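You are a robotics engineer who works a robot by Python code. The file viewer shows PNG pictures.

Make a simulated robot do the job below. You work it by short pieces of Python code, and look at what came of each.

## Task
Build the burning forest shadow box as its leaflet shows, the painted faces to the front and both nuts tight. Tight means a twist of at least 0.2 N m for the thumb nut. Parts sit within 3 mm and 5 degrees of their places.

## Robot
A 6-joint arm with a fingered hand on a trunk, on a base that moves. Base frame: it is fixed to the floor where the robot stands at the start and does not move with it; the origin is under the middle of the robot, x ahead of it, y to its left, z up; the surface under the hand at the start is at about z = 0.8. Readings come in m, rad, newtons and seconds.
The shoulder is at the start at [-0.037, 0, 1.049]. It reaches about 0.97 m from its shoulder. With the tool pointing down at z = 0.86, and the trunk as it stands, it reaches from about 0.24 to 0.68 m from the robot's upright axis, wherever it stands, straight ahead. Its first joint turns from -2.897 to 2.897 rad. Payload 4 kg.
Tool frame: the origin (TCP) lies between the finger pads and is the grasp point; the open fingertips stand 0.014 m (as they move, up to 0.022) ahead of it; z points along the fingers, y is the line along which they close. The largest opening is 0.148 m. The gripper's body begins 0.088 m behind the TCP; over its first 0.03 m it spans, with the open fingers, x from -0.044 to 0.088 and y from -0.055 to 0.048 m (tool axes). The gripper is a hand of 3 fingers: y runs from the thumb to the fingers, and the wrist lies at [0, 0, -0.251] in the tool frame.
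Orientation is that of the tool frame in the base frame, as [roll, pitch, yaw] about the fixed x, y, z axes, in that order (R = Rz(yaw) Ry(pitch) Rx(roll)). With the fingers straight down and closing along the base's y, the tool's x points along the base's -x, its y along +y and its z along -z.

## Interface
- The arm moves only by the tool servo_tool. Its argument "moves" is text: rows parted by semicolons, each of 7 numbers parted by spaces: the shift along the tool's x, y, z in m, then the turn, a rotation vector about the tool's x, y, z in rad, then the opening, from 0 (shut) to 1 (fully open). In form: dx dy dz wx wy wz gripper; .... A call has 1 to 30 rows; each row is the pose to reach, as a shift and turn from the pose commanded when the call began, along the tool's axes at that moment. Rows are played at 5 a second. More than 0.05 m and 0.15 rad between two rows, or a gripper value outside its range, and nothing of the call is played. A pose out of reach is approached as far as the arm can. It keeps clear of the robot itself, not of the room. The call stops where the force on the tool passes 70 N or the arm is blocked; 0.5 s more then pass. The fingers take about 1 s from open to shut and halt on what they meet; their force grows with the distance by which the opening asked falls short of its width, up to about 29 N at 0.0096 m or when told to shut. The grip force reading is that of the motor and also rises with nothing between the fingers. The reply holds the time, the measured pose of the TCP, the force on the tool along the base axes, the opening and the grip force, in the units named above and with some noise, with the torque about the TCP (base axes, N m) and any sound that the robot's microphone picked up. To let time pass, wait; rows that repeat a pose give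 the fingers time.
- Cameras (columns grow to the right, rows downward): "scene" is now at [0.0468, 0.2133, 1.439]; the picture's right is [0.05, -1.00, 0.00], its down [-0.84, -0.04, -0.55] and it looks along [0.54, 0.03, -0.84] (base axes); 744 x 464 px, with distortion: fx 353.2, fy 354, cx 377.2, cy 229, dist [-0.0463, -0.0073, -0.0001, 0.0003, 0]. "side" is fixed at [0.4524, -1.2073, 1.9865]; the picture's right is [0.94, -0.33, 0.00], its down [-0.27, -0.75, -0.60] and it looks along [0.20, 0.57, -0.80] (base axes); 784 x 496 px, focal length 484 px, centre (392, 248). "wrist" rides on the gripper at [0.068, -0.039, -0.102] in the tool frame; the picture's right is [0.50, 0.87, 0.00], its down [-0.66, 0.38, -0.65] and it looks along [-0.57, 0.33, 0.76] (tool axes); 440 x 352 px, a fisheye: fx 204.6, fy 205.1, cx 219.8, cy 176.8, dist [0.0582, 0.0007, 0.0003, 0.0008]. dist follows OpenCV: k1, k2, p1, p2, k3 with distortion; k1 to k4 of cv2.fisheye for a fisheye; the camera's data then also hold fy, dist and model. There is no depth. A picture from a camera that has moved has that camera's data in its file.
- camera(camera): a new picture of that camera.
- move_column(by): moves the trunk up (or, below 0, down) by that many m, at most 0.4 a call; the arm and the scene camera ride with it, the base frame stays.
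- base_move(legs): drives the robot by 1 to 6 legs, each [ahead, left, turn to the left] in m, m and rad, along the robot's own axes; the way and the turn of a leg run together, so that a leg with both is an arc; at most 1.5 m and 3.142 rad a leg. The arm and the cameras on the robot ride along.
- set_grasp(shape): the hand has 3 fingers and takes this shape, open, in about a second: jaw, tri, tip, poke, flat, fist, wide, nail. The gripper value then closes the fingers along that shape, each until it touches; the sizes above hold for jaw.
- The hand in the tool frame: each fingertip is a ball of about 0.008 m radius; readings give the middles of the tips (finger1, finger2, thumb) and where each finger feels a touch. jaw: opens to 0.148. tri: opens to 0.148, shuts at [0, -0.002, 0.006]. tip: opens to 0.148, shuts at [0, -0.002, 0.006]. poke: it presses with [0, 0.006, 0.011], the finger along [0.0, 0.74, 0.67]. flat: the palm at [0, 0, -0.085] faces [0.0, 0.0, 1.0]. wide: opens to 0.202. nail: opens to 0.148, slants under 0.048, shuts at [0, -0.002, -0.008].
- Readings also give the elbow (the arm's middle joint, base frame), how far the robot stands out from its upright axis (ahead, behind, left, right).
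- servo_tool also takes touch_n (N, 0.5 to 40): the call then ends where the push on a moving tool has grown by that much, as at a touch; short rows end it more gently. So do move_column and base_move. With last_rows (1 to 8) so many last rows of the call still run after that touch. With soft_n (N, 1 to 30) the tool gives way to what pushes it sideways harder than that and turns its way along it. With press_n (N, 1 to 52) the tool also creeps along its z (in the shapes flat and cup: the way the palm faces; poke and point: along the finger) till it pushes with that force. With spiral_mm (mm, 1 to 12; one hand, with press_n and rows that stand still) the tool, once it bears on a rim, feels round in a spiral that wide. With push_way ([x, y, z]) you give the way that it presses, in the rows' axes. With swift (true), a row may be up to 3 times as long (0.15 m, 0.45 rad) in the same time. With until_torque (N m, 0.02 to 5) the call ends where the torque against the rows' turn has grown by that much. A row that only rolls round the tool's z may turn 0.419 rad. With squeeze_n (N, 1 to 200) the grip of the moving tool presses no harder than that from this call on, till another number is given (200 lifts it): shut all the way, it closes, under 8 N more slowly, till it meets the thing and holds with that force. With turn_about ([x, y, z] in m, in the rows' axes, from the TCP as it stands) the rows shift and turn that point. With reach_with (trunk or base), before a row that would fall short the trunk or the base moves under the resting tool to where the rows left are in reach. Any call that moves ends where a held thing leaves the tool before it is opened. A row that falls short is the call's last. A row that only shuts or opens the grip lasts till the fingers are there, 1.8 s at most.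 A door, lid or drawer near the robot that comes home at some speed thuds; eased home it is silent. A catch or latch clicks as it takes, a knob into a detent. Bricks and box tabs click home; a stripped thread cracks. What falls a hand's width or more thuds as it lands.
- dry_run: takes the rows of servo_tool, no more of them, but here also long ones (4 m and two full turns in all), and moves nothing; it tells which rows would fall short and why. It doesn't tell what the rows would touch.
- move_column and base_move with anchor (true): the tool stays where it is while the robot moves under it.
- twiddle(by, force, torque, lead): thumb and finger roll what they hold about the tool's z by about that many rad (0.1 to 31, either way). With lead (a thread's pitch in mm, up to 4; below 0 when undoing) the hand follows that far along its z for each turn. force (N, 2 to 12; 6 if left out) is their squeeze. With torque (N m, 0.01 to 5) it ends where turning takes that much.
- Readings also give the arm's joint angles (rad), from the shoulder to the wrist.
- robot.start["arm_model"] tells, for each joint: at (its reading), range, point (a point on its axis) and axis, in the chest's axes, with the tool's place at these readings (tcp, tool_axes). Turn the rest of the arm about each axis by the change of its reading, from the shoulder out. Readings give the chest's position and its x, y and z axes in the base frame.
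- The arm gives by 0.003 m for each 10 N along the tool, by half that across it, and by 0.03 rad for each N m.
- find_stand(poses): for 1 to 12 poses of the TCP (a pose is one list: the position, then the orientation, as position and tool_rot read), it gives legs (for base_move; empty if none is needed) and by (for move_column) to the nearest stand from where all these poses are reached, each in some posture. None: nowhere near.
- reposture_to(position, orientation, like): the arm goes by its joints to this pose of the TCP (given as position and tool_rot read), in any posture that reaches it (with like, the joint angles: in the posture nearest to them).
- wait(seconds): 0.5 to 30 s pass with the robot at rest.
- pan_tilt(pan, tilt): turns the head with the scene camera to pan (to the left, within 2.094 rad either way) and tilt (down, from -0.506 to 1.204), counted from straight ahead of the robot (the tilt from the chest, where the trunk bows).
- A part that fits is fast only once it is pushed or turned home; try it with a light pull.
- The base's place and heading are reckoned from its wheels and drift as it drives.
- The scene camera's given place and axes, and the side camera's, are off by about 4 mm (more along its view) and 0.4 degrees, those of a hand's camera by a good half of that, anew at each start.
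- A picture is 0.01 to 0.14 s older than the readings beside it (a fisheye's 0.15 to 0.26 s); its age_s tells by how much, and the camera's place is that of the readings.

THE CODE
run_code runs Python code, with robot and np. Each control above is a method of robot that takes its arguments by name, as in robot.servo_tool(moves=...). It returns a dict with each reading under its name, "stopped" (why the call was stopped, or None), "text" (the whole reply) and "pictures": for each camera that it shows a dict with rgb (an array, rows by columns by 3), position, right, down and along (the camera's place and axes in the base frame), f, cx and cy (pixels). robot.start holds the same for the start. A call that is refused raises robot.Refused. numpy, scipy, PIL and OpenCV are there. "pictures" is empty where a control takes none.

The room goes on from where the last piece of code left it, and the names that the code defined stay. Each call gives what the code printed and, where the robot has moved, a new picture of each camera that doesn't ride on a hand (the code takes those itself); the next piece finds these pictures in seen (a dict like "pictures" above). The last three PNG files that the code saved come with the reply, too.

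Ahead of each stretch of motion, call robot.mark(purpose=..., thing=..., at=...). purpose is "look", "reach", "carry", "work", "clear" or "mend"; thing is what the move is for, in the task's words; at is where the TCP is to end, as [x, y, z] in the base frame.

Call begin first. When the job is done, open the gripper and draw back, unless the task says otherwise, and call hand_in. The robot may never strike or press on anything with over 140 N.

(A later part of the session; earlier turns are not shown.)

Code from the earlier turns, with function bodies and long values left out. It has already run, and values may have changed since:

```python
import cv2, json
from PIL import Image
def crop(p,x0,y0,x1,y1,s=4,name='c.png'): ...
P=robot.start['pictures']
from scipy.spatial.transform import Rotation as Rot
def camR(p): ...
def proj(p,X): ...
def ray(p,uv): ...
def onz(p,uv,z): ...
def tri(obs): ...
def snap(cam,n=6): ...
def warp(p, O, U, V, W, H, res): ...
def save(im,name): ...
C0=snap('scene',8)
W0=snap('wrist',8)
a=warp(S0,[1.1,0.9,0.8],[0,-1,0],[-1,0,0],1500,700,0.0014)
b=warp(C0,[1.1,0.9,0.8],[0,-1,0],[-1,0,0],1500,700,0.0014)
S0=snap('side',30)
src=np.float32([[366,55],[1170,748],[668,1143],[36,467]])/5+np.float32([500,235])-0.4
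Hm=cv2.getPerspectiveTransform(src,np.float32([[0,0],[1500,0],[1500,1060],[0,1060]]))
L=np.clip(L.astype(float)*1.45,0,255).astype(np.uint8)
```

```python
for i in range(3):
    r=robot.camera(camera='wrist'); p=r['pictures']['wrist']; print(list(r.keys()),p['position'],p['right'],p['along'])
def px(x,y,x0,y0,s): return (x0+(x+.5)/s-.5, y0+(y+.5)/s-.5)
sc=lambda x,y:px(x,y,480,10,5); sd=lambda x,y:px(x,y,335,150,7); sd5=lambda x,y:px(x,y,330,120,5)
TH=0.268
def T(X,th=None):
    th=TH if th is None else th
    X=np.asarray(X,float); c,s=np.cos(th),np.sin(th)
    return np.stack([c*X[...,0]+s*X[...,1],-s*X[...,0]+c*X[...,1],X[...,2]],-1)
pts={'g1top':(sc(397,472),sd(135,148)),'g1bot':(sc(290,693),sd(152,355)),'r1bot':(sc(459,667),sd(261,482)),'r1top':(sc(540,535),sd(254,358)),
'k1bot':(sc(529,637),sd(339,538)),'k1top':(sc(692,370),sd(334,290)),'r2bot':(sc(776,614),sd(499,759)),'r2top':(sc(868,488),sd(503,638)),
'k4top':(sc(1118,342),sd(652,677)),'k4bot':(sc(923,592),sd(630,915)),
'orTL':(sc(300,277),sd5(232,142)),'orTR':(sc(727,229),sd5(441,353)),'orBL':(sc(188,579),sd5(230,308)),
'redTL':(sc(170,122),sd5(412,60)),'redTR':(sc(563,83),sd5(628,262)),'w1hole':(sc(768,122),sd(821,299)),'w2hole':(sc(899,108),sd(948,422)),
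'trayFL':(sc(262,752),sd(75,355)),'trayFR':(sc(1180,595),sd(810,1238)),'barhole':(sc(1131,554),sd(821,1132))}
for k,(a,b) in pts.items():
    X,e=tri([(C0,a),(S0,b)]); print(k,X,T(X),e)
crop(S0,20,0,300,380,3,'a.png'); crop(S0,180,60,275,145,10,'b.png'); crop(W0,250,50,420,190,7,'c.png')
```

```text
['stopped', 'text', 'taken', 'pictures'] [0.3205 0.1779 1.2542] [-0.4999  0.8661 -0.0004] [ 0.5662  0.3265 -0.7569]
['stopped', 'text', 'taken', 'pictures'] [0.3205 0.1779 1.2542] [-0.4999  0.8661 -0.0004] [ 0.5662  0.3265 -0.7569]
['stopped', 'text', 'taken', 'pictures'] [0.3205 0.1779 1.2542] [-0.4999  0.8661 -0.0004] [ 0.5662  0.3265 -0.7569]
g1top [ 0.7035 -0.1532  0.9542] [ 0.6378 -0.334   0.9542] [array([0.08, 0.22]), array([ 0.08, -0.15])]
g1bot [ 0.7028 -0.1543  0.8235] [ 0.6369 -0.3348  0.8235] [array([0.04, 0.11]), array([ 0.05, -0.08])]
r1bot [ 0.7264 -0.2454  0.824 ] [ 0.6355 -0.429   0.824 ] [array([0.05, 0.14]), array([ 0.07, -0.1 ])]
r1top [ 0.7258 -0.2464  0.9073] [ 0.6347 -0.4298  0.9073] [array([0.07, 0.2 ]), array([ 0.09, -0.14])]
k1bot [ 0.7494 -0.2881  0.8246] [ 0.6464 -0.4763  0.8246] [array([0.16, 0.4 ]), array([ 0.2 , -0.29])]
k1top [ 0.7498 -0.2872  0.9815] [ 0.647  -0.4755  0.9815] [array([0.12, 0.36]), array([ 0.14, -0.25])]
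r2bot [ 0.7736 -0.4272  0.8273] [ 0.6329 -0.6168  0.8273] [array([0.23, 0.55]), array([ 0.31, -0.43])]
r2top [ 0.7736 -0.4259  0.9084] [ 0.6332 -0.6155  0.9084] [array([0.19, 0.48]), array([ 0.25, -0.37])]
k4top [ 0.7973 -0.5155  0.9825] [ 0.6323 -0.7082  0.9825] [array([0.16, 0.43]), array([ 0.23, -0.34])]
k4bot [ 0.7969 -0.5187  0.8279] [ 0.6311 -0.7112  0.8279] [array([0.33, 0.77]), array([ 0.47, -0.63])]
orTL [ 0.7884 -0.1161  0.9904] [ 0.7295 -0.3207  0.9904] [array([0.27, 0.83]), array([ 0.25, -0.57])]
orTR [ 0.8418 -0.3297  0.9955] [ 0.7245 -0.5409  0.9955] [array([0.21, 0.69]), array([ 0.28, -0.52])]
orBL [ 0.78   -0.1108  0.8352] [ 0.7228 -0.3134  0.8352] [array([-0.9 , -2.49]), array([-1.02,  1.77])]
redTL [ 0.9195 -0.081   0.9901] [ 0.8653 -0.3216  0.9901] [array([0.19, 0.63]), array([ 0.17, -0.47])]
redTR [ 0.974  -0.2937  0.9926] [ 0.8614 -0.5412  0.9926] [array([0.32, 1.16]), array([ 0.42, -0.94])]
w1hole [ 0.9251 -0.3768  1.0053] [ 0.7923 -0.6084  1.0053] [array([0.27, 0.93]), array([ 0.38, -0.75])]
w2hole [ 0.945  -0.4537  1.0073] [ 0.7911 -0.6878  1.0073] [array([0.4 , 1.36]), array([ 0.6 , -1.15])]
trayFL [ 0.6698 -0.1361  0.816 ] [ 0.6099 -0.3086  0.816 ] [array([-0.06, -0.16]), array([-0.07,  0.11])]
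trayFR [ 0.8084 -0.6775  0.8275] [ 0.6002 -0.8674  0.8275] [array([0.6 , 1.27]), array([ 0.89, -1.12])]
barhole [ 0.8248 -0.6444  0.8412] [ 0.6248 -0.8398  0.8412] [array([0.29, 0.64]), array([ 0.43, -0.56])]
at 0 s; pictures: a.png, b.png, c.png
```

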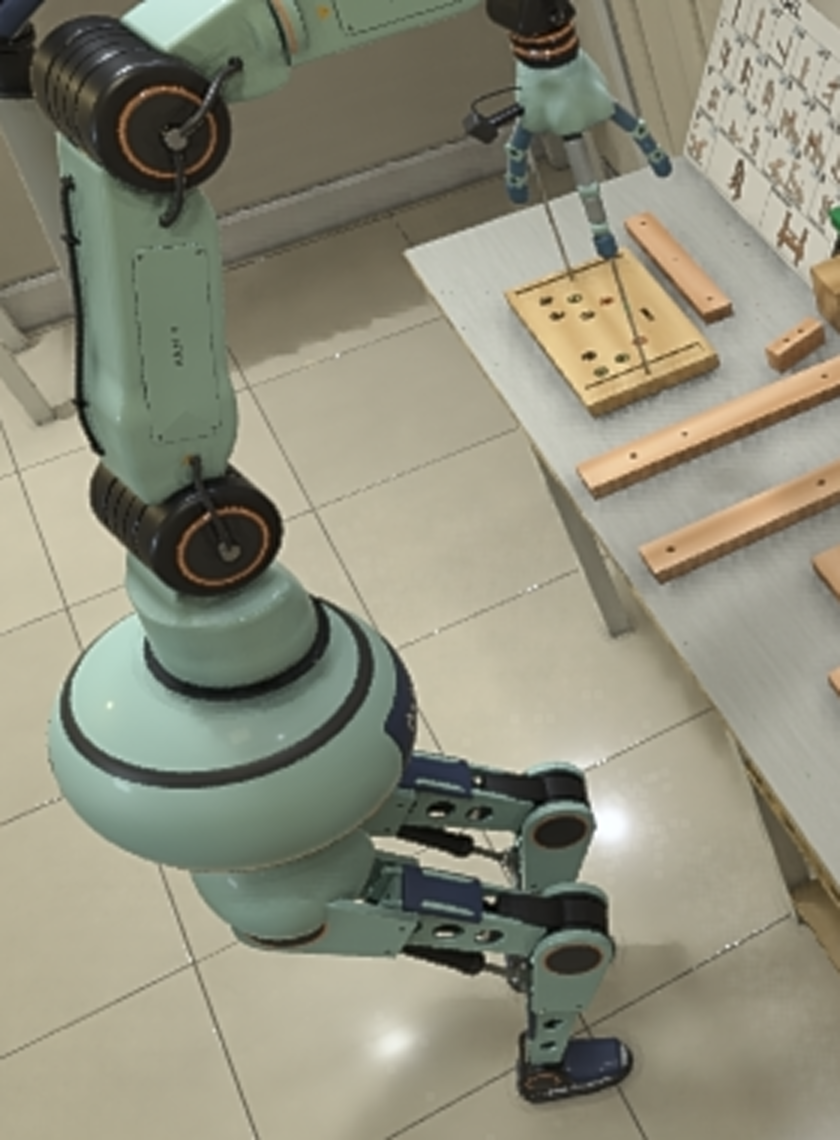

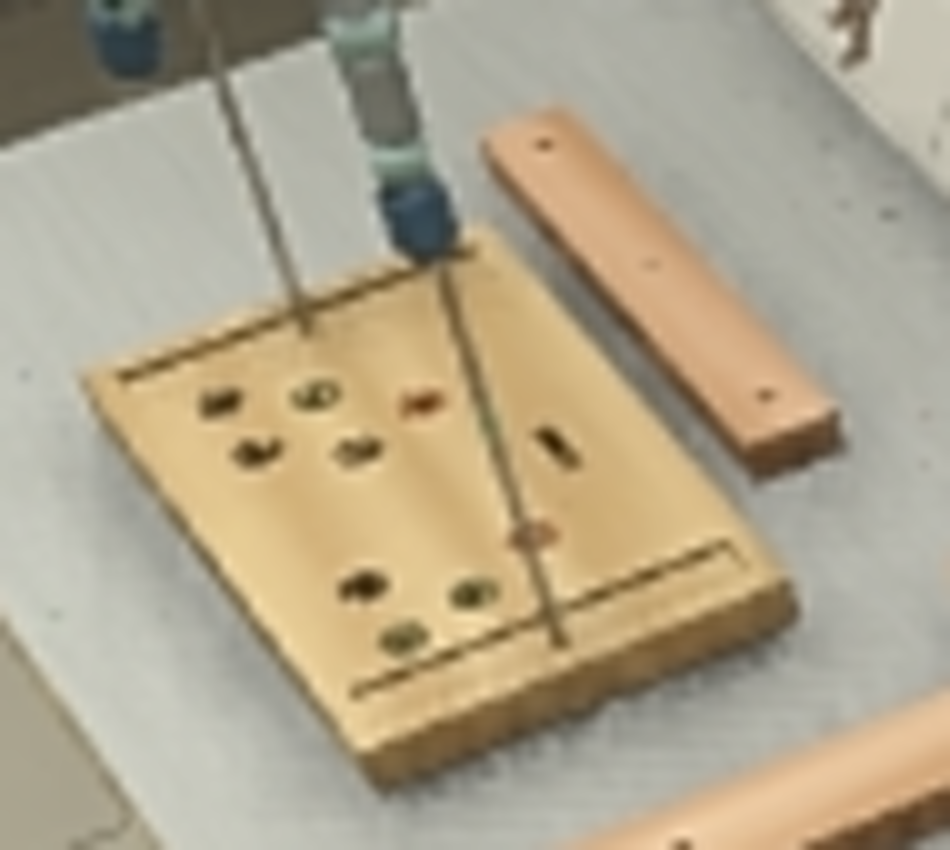

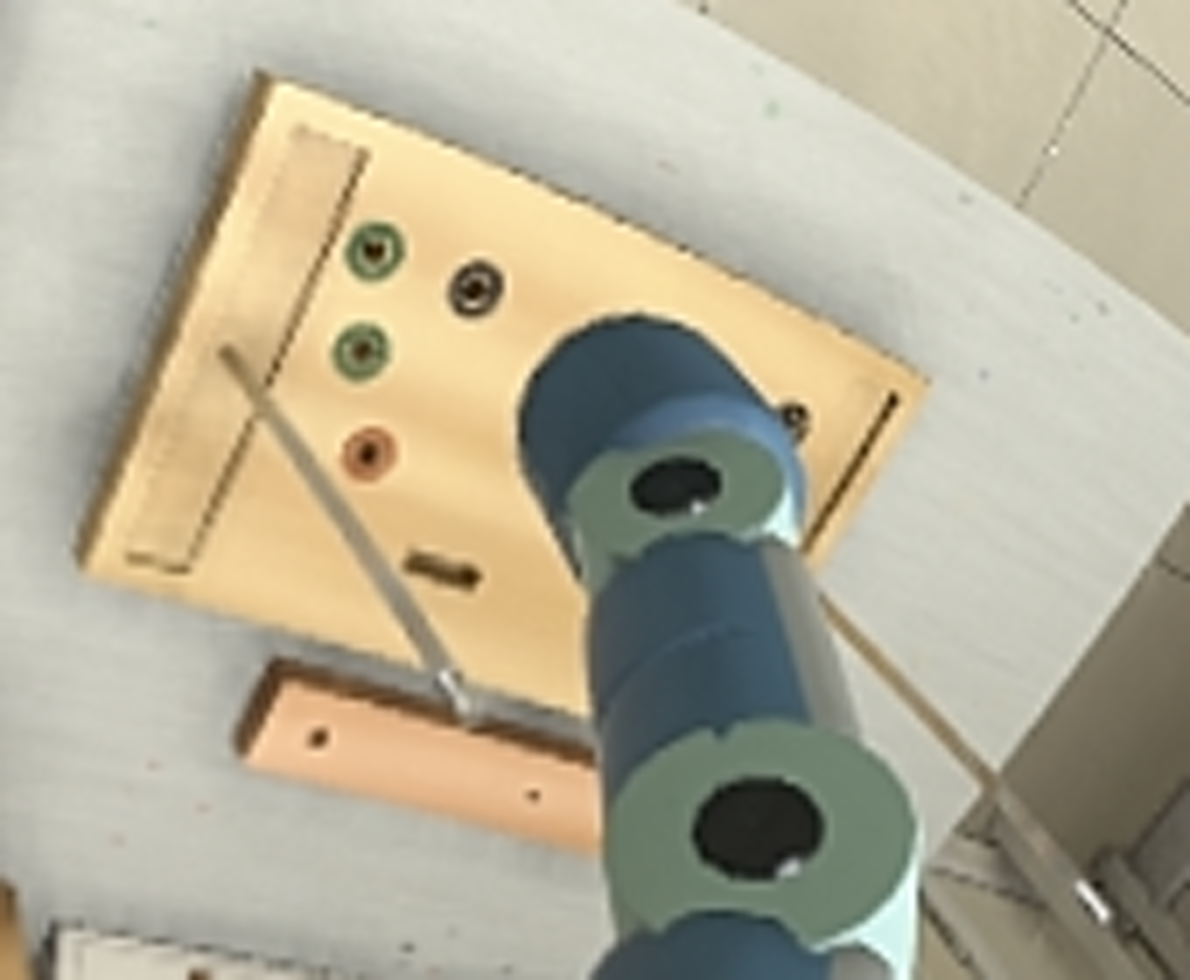

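```python
cs=lambda x,y:px(x,y,160,190,6); ss=lambda x,y:px(x,y,180,60,10); ws=lambda x,y:px(x,y,250,50,7)
B={'oL':(cs(398,442),ss(422,403),None),'oR':(cs(712,376),ss(532,536),ws(369,454)),
'gL':(cs(311,548),ss(316,396),None),'kM':(cs(442,519),ss(358,451),None),'gR':(cs(775,447),ss(474,594),ws(361,351)),
'kL1':(cs(253,651),ss(221,403),None),'kL2':(cs(375,624),ss(257,453),None),'kR':(cs(698,554),ss(364,586),ws(476,289)),'gF':(cs(817,529),ss(404,637),ws(374,251)),
'slot':(cs(567,325),ss(556,447),ws(443,570)),'rodRb':(cs(893,386),ss(559,643),ws(227,350)),'rodLb':(cs(163,543),ss(307,328),None),
'FL':(cs(80,802),ss(82,380),ws(930,380)),'FR':(cs(991,604),ss(362,752),ws(276,80)),'BR':(cs(914,160),ss(789,577),ws(90,571)),'BL':(cs(113,322),ss(483,230),None)}
for k,(a,b,c) in B.items():
    X,e=tri([(C0,a),(S0,b)]+([(W0,c)] if c else [])); print(k,X,T(X),e)
print(tri([(C0,(285.5,189.5)),(W0,ws(470,718))]),tri([(C0,(124.5,221.5)),(W0,ws(1108,918))]))
def U(u,v,z): 
    c,s=np.cos(TH),np.sin(TH); return np.array([c*u-s*v,s*u+c*v,z])
def down(yaw): return [np.pi,0,yaw+np.pi]
for nm,ps in {'red':[U(.865,-.43,.98)],'tree':[U(.635,-.43,.88),U(.635,-.43,1.0)],'wall':[U(.79,-.69,.99),U(.79,-.69,1.1)],'nut':[U(.85,-.77,.83)],'boxhi':[U(.477,.5,1.2),U(.477,.26,1.2),U(.43,.47,.88),U(.54,.36,1.17)]}.items():
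    r=robot.find_stand(poses=[list(map(float,p))+down(TH) for p in ps]); print(nm,r['text'])
```

```text
oL [0.3584 0.5308 0.8209] [0.4862 0.417  0.8209] [array([-0.93, -2.07]), array([-0.58,  0.99])]
oR [0.3844 0.431  0.8243] [0.4848 0.3138 0.8243] [array([-1.8 , -1.17]), array([-1.41,  0.71]), array([-2.04,  0.7 ])]
gL [0.3195 0.5489 0.821 ] [0.4534 0.4448 0.821 ] [array([-0.99, -2.31]), array([-0.66,  1.04])]
kM [0.331  0.508  0.8215] [0.4537 0.4022 0.8215] [array([-0.84, -2.01]), array([-0.59,  0.91])]
gR [0.3588 0.4046 0.824 ] [0.4531 0.2951 0.824 ] [array([-1.63, -0.96]), array([-1.43,  0.57]), array([-2.11,  0.82])]
kL1 [0.2837 0.5569 0.8211] [0.421  0.4619 0.8211] [array([-0.96, -2.39]), array([-0.71,  1.02])]
kL2 [0.2939 0.5196 0.8218] [0.421  0.4232 0.8218] [array([-0.81, -2.06]), array([-0.62,  0.88])]
kR [0.3199 0.422  0.8251] [0.4202 0.3222 0.8251] [array([-1.65, -1.29]), array([-1.59,  0.54]), array([-2.18,  0.73])]
gF [0.3305 0.3856 0.8254] [0.4208 0.2843 0.8254] [array([-1.67, -1.36]), array([-1.51,  0.63]), array([-2.04,  0.7 ])]
slot [0.4017 0.4849 0.8235] [0.5158 0.3613 0.8235] [array([-1.86, -1.01]), array([-1.28,  0.57]), array([-2.03,  0.48])]
rodRb [0.3846 0.3698 0.8201] [0.4688 0.2547 0.8201] [array([-1.4 , -0.62]), array([-1.36,  0.63]), array([-1.93,  1.17])]
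rodLb [0.3208 0.6018 0.8163] [0.4687 0.4953 0.8163] [array([-1.11, -2.43]), array([-0.66,  1.13])]
FL [0.2301 0.5939 0.8238] [0.3791 0.5118 0.8238] [array([-1.25, -1.53]), array([-1.98,  0.09]), array([-2.39,  0.46])]
FR [0.3075 0.3269 0.8243] [0.3831 0.2338 0.8243] [array([-1.72, -1.05]), array([-1.52,  0.44]), array([-2.35,  0.74])]
BR [0.4733 0.3769 0.8226] [0.5562 0.2381 0.8226] [array([-2.  , -0.04]), array([-1.19,  0.53]), array([-2.49,  1.  ])]
BL [0.3986 0.6449 0.8184] [0.5551 0.5163 0.8184] [array([-0.62, -1.14]), array([-0.26,  0.61])]
(array([0.3804, 0.3683, 1.028 ]), [array([-0.87, -1.18]), array([-0.37, -1.49])]) (array([0.3127, 0.5947, 1.0281]), [array([-1.03, -1.66]), array([-0.15, -1.4 ])])
red legs: None
by: None
tree legs: [[0.15, -0.3, 0.0]]
by: 0.1
wall legs: None
by: None
nut legs: None
by: None
boxhi legs: [[0.0, 0.225, 0.0]]
by: 0.1
at 0 s; pictures: scene, side
```

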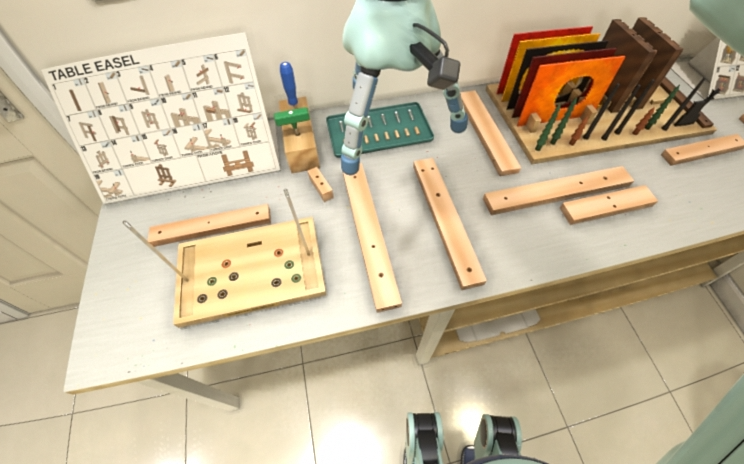

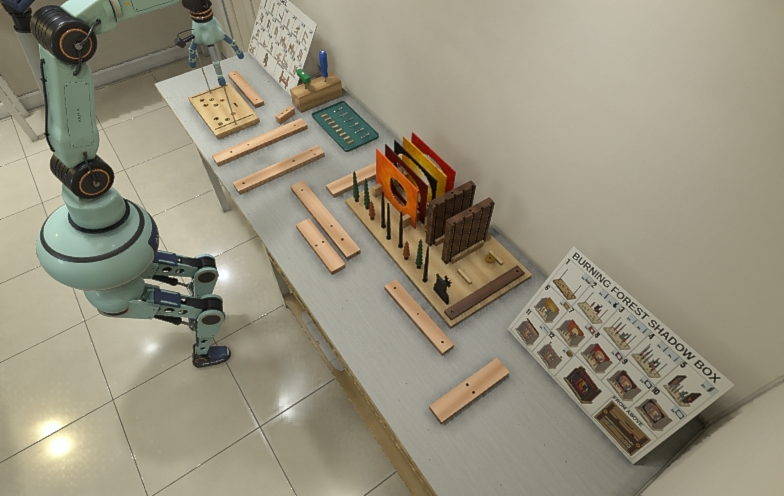

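```python
crop(C0,380,280,744,464,4,'a.png'); crop(S0,130,200,430,496,4,'b.png')
for uv in [(66,391),(300,344),(500,291),(740,234)]:
    print(uv,T(onz(C0,uv,0.8)))
print('foot',onz(S0,(230,353),0.02),onz(S0,(193,360),0.0))
for z in (0.7,0.75,0.8,0.85): print(z,[onz(S0,uv,z) for uv in[(36,250),(159,243),(97,292)]])
print(robot.dry_run(moves="-0.5 0 0.2 0 0 0 1")['text'])
print(robot.dry_run(moves="-0.3 -0.2 0.2 0 0 0 1")['text'])
print(robot.dry_run(moves="-0.35 -0.2 0.3 0 0 0 1")['text'])
print(robot.dry_run(moves="-0.4 -0.2 0.3 0 0 0 1")['text'])
```

```text
(66, 391) [0.2983 0.7062 0.8   ]
(300, 344) [0.2982 0.2909 0.8   ]
(500, 291) [ 0.3141 -0.1001  0.8   ]
(740, 234) [ 0.3111 -0.7047  0.8   ]
foot [ 0.09   -0.1094  0.02  ] [-0.0711 -0.0775  0.    ]
0.7 [array([-0.3387,  0.0986,  0.7   ]), array([ 0.048 , -0.0074,  0.7   ]), array([-0.1458, -0.1436,  0.7   ])]
0.75 [array([-0.308 ,  0.0478,  0.75  ]), array([ 0.0637, -0.0541,  0.75  ]), array([-0.1226, -0.1849,  0.75  ])]
0.8 [array([-0.2773, -0.0029,  0.8   ]), array([ 0.0794, -0.1007,  0.8   ]), array([-0.0993, -0.2262,  0.8   ])]
0.85 [array([-0.2465, -0.0537,  0.85  ]), array([ 0.0951, -0.1473,  0.85  ]), array([-0.0761, -0.2676,  0.85  ])]
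would fall short: row 1 (row 1: the arm is stretched; short by 0.313 m and 0.0 rad; no clear posture reaches the last pose from here; it does with the base 0.45 m ahead and 0.0 to the left; with reach_with the robot looks for a place from which the rows are in reach)
fingertips at the last pose, as now bent (base frame): [[0.818, 0.257, 0.948], [0.96, 0.257, 0.948], [0.889, 0.134, 0.948]]
would fall short: row 1 (row 1: the arm is stretched; short by 0.03 m and 0.0 rad; the last pose is in reach with the trunk moved by 0.1 m; with reach_with the robot looks for a place from which the rows are in reach)
fingertips at the last pose, as now bent (base frame): [[0.618, 0.057, 0.948], [0.76, 0.057, 0.948], [0.689, -0.066, 0.948]]
would fall short: row 1 (row 1: the arm is stretched; short by 0.089 m and 0.0 rad; no clear posture reaches the last pose from here; it does with the base 0.2 m ahead and 0.0 to the left; it does with the tool turned by [0.0, -0.524, 0.0] rad about the base axes; with reach_with the robot looks for a place from which the rows are in reach)
fingertips at the last pose, as now bent (base frame): [[0.668, 0.057, 0.848], [0.81, 0.057, 0.848], [0.739, -0.066, 0.848]]
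would fall short: row 1 (row 1: the arm is stretched; short by 0.162 m and 0.0 rad; no clear posture reaches the last pose from here; it does with the base 0.2 m ahead and 0.0 to the left; with reach_with the robot looks for a place from which the rows are in reach)
fingertips at the last pose, as now bent (base frame): [[0.718, 0.057, 0.848], [0.86, 0.057, 0.848], [0.789, -0.066, 0.848]]
at 0 s; pictures: scene, side, a.png, b.png
```

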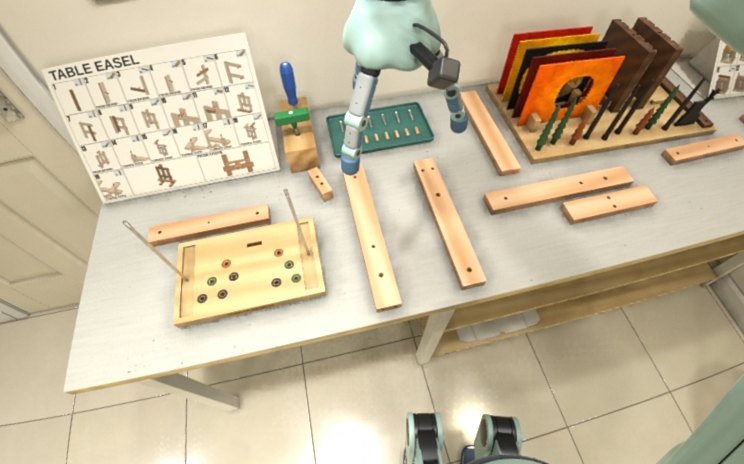

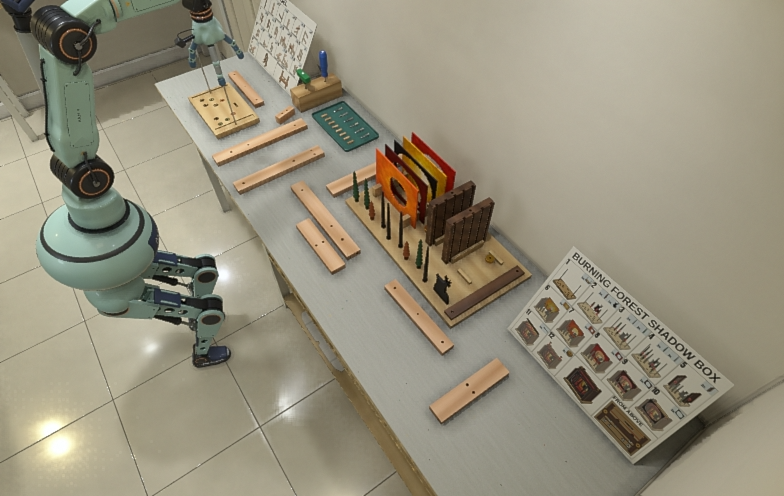

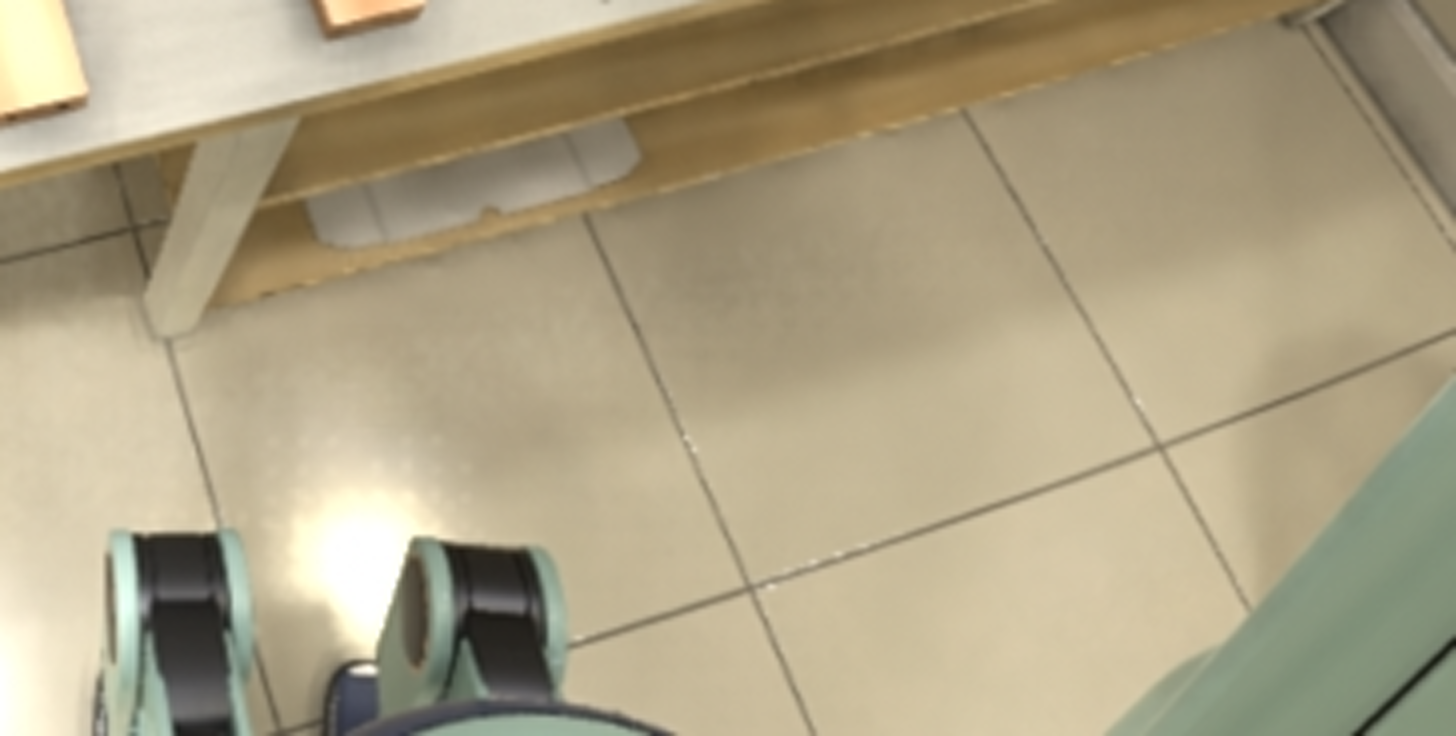

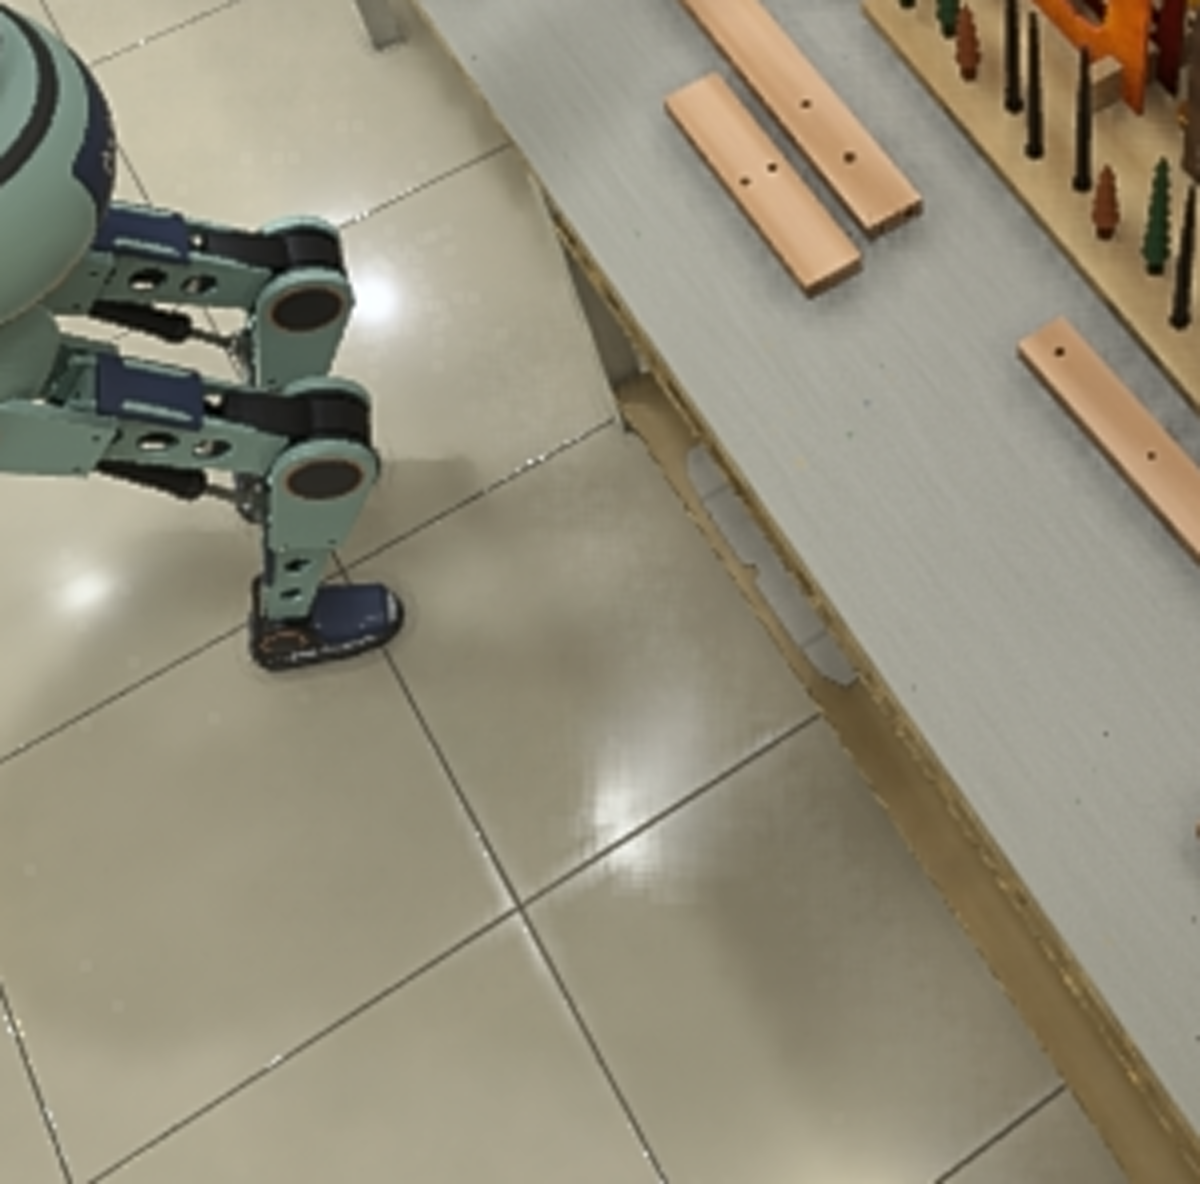

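```python
a4=lambda x,y:px(x,y,380,280,4); b4=lambda x,y:px(x,y,130,200,4)
print('leg foot',T(onz(C0,a4(168,338),0)),T(onz(S0,b4(626,432),0)))
print('left leg foot',T(onz(C0,(238,408),0)))
print('knee R',tri([(C0,a4(414,612)),(S0,b4(325,479))]))
print('shelf notch',[T(tri([(C0,a4(489,210)),(S0,b4(752,566))])[0]),tri([(C0,a4(489,210)),(S0,b4(752,566))])[1]])
for z in(0.05,0.1,0.15,.2): print(z,T(onz(C0,a4(400,272),z)),T(onz(S0,b4(900,818),z)))
for z in(0.3,.35,0.4,0.45,.5): print(z,T(onz(C0,a4(500,143),z)),T(onz(S0,b4(900,735),z)))
print('knee front',onz(C0,a4(490,543),0.40),onz(C0,a4(490,543),0.36), 'torso front',onz(C0,a4(500,703),0.82))
print('right wall', T(onz(C0,a4(1400,170),0)))
```

```text
leg foot [ 0.3618 -0.0438  0.    ] [ 0.3673 -0.0534  0.    ]
left leg foot [0.3561 0.6665 0.    ]
knee R (array([ 0.1013, -0.09  ,  0.2944]), [array([1.56, 4.41]), array([ 2.8 , -1.51])])
shelf notch [array([ 0.3837, -0.3512,  0.1239]), [array([-0.18, -0.45]), array([-0.33,  0.27])]]
0.05 [ 0.3609 -0.2727  0.05  ] [ 0.3805 -0.642   0.05  ]
0.1 [ 0.3516 -0.256   0.1   ] [ 0.3737 -0.6586  0.1   ]
0.15 [ 0.3423 -0.2392  0.15  ] [ 0.3669 -0.6752  0.15  ]
0.2 [ 0.3329 -0.2224  0.2   ] [ 0.3601 -0.6918  0.2   ]
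0.3 [ 0.395 -0.31   0.3  ] [ 0.3867 -0.6611  0.3   ]
0.35 [ 0.3821 -0.2879  0.35  ] [ 0.3787 -0.6795  0.35  ]
0.4 [ 0.3693 -0.2658  0.4   ] [ 0.3707 -0.698   0.4   ]
0.45 [ 0.3564 -0.2437  0.45  ] [ 0.3627 -0.7165  0.45  ]
0.5 [ 0.3435 -0.2216  0.5   ] [ 0.3547 -0.7349  0.5   ]
knee front [ 0.149  -0.1139  0.4   ] [ 0.1529 -0.1265  0.36  ] torso front [0.0522 0.0214 0.82  ]
right wall [ 0.1975 -1.4179  0.    ]
at 0 s; pictures: none, as the robot has not moved
```

```python
LOG=[]; ST={'r':robot.start}
def upd(r,show=False):
    ST['r']=r; LOG.append({k:v for k,v in r.items() if k!='pictures'})
    if show: print(r['text'])
    return r
VIEWS=[]
def keep(p,cam,stand,tag=''):
    p=dict(p); p['cam']=cam; p['stand']=stand; p['tag']=tag; p['rd']={k:v for k,v in ST['r'].items() if k not in('pictures','arm_model')}; VIEWS.append(p); return p
C0=keep(C0,'scene',0,'C0'); W0=keep(W0,'wrist',0,'W0'); S0=keep(S0,'side',0,'S0')
robot.mark(purpose='reach',thing='short red tree',at=[0.39,0.217,1.25])
r=upd(robot.move_column(by=0.1),True)
C1=keep(snap('scene'),'scene',0,'C1'); W1=keep(snap('wrist'),'wrist',0,'W1')
print(C1['position'],C1['along'],W1['position'])
crop(W1,0,0,440,352,2.5,'c.png')
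```

```text
clock: 1.8
position: [0.3866, 0.2165, 1.2541]
tool_rot: [-3.14, 0.001, -3.141]
wrist_force: [-0.7, -0.3, 0.5]
wrist_torque: [-0.02, -0.04, 0.01]
opening: 0.1478
grip_force: 0.0
shape: jaw
fingertips: [[0.0711, 0.0409, 0.0063], [-0.0709, 0.0404, 0.006], [0.0002, -0.0826, 0.0059]]
joint angles: [-0.534, 0.108, 0.0, 1.499, -0.052, 1.443, -1.031]
elbow: [0.0871, 0.039, 1.5064]
trunk travel left (down, up): [-0.3, 0.017]
robot x, y, heading: [-0.0, -0.0018, -0.003]
stands out: [0.47, 0.26, 0.331, 0.26]
chest position: [-0.0474, 0.0001, 1.1528]
chest axes: [[0.9948, 0.0, -0.1015], [0.0, 1.0, -0.0001], [0.1015, 0.0001, 0.9948]]
head pan, tilt: [0.045, 0.995]
[0.0387 0.2134 1.5405] [ 0.5461  0.0251 -0.8374] [0.3197 0.1783 1.3534]
at 2 s; pictures: scene, side, c.png
```

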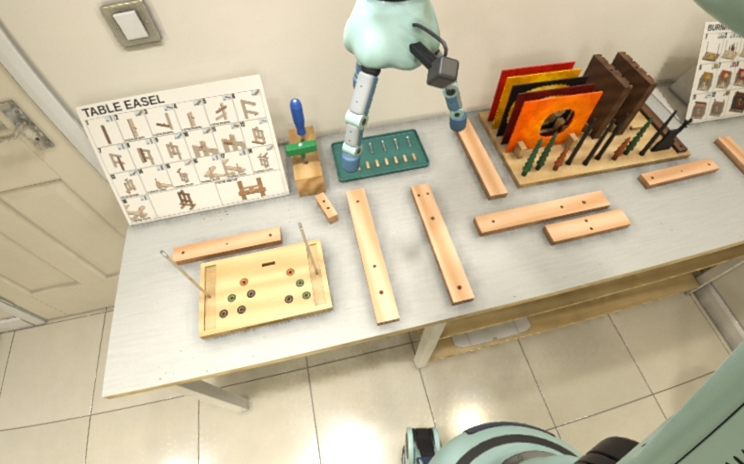

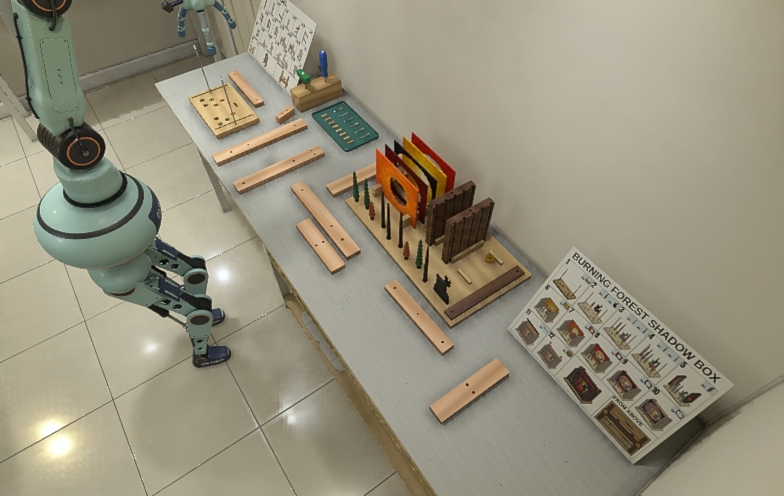

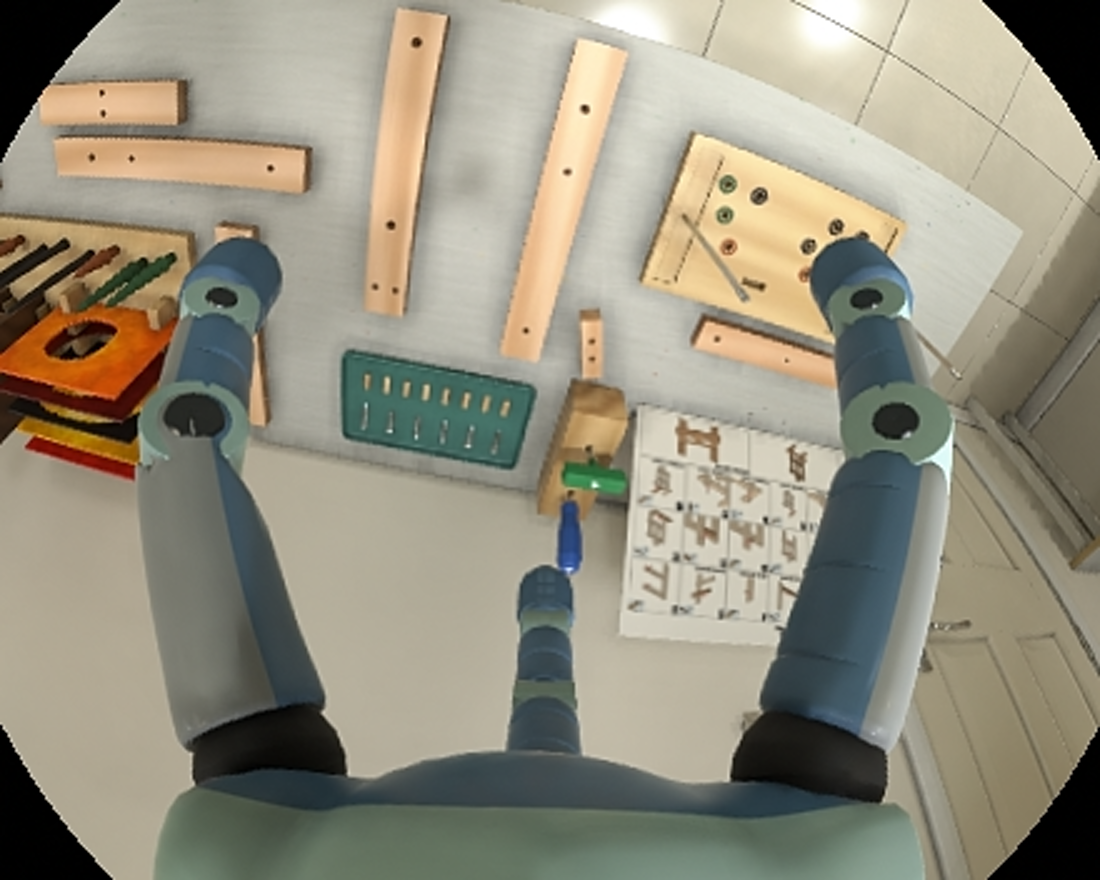

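```python
from scipy import ndimage as ndi
CAL={'scene':np.zeros(6),'wrist':np.zeros(6),'side':np.zeros(6)}
STAND={0:np.zeros(3)}   # odom -> world: rotate by yaw about origin, then shift
def o2w(X,s):
    X=np.asarray(X,float); c,sn=np.cos(s[2]),np.sin(s[2])
    return np.stack([c*X[...,0]-sn*X[...,1]+s[0],sn*X[...,0]+c*X[...,1]+s[1],X[...,2]],-1)
def w2o(X,s):
    X=np.asarray(X,float); c,sn=np.cos(s[2]),np.sin(s[2]); x=X[...,0]-s[0]; y=X[...,1]-s[1]
    return np.stack([c*x+sn*y,-sn*x+c*y,X[...,2]],-1)
def Rz(a): return np.array([[np.cos(a),-np.sin(a),0],[np.sin(a),np.cos(a),0],[0,0,1.]])
def wc(p,cal=None,s=None,dp=None):
    "calibrated camera in world frame"
    cal=CAL[p['cam']] if cal is None else cal
    s=(np.zeros(3) if p['cam']=='side' else STAND[p['stand']]) if s is None else s
    R=camR(p); pos=np.array(p['position'])+cal[3:]@R
    R=Rot.from_rotvec(cal[:3]).as_matrix()@R
    if dp is not None:
        pos=pos+dp[3:]; R=Rot.from_rotvec(dp[:3]).as_matrix()@R
    R=R@Rz(s[2]).T; pos=o2w(pos,s)
    q=dict(p); q['position']=pos; q['right'],q['down'],q['along']=R; return q
def gray(p):
    if '_g' not in p: p['_g']=p['rgb'].astype(np.float32).mean(2)
    return p['_g']
def blob(p,q,X,rad,search=0.008,ring=False):
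    "dark round mark on a level face near X; returns pixel, quality"
    res=0.0004; Rr=rad*1.0+0.0035; n=int((search+Rr+0.004)/res)
    gx,gy=np.meshgrid(np.arange(-n,n+1)*res,np.arange(-n,n+1)*res)
    G=np.stack([X[0]+gx,X[1]+gy,0*gx+X[2]],-1); uv=proj(q,G).astype(np.float32)
    H,W=p['rgb'].shape[:2]
    if uv[n,n,0]<4 or uv[n,n,1]<4 or uv[n,n,0]>W-5 or uv[n,n,1]>H-5: return None
    ch=gray(p) if not ring else np.ascontiguousarray(p['rgb'][...,1].astype(np.float32))
    I=cv2.remap(ch,uv[...,0],uv[...,1],cv2.INTER_CUBIC)
    pxm=res/np.sqrt(abs(np.linalg.det(np.array([uv[n,n+1]-uv[n,n],uv[n+1,n]-uv[n,n]])))+1e-12)
    m=int((rad+max(0.0025,1.6*pxm))/res); kx,ky=np.meshgrid(np.arange(-m,m+1)*res,np.arange(-m,m+1)*res); kr=np.hypot(kx,ky)
    Tm=ndi.gaussian_filter(np.where(kr<rad,0.,1.),0.6*pxm/res); msk=(kr<=m*res).astype(np.float32)
    if 2*m+3>=2*n: return None
    Tz=(Tm-(Tm*msk).sum()/msk.sum())*msk; Tz/=np.linalg.norm(Tz)
    num=cv2.filter2D(I,-1,Tz.astype(np.float32)); s1=cv2.filter2D(I,-1,msk); s2=cv2.filter2D(I*I,-1,msk)
    sd_=np.sqrt(np.maximum(s2-s1*s1/msk.sum(),1e-3)); ncc=num/sd_
    sc_=np.where((np.hypot(gx,gy)<=search)&(ncc>0.55),num,-1e9); i,j=np.unravel_index(sc_.argmax(),sc_.shape)
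    if sc_[i,j]<0 or np.hypot(gx[i,j],gy[i,j])>search-res*1.5: return None
    f=lambda a,b,c:0.5*(a-c)/(a-2*b+c-1e-9)
    di=np.clip(f(num[i-1,j],num[i,j],num[i+1,j]),-1,1); dj=np.clip(f(num[i,j-1],num[i,j],num[i,j+1]),-1,1)
    Y=np.array([X[0]+gx[i,j]+dj*res,X[1]+gy[i,j]+di*res,X[2]])
    out=I[i-m:i+m+1,j-m:j+m+1]
    bg=np.median(out[(kr>m*res*0.85)&(kr<=m*res)]) if out.shape==kr.shape else 0
    return proj(q,Y),float(ncc[i,j]),float(bg),pxm
LM={}
def addlm(name,p,uv,z,rad,grp): LM[name]=dict(X=onz(wc(p),uv,z),rad=rad,grp=grp)
for n_,uv in dict(A1=(160,232),A2=(208.5,222),A3=(257,213),D1=(373,246),D2=(381,275),D3=(356,178),E1=(422,170),E2=(431,168),E3=(438,195),E4=(469,270),
   F1=(506,198),F2=(583,183),F3=(608,179),G1=(605,198),G2=(612,206),H1=(678,153),H2=(709,146),H3=(736,141)).items(): addlm(n_,C0,uv,0.818,0.0033,n_[0])
for n_,uv in dict(J1=(466,393),J2=(474,385)).items(): addlm(n_,S0,uv,0.818,0.0033,'J')
for k in ['oL','oR','gL','kM','gR','kL1','kL2','kR','gF']: addlm(k,C0,B[k][0],0.822,0.0085,'box')
def detect(p,search=0.008,names=None,minq=0.75):
    q=wc(p); o={}
    for n_,l in LM.items():
        if names is not None and n_ not in names: continue
        if l.get('off'): continue
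        b=blob(p,q,l['X'],l['rad'],search,l['grp']=='box')
        if b and b[1]>(minq if l['grp']!='box' else minq-0.1) and b[2]>90 and b[3]<0.0045: o[n_]=b[0]
    p['obs']=o; return o
def showobs(p,name,s=2,box=None):
    im=cv2.resize(p['rgb'],None,fx=s,fy=s,interpolation=cv2.INTER_CUBIC); q=wc(p)
    for n_,uv in p['obs'].items():
        c=tuple(((uv+.5)*s-.5).round().astype(int)); cv2.circle(im,c,8,(0,0,255),1); cv2.putText(im,n_,(c[0]+8,c[1]),0,.4,(255,0,255))
    save(im,name)
for p in VIEWS:
    o=detect(p,0.014 if p['tag']!='C0' else 0.007); print(p['tag'],len(o),list(o))
showobs(C1,'a.png'); showobs(W0,'b.png',3); showobs(S0,'c.png')
```

```text
C0 24 ['A1', 'A2', 'A3', 'D1', 'D2', 'D3', 'E1', 'E2', 'E3', 'E4', 'F1', 'F2', 'G2', 'H1', 'H2', 'oL', 'oR', 'gL', 'kM', 'gR', 'kL1', 'kL2', 'kR', 'gF']
W0 17 ['A2', 'A3', 'D1', 'D2', 'D3', 'E1', 'E2', 'E3', 'E4', 'F1', 'G1', 'G2', 'oR', 'gR', 'kL1', 'kR', 'gF']
S0 9 ['D1', 'D2', 'E1', 'E2', 'E3', 'E4', 'F1', 'G1', 'G2']
C1 27 ['A1', 'A2', 'A3', 'D1', 'D2', 'D3', 'E1', 'E2', 'E3', 'E4', 'F1', 'F2', 'F3', 'G1', 'G2', 'H1', 'H2', 'H3', 'oL', 'oR', 'gL', 'kM', 'gR', 'kL1', 'kL2', 'kR', 'gF']
W1 17 ['A2', 'A3', 'D1', 'D2', 'D3', 'E1', 'E2', 'E3', 'E4', 'G1', 'G2', 'oR', 'kM', 'gR', 'kL2', 'kR', 'gF']
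at 2 s; pictures: a.png, b.png, c.png
```

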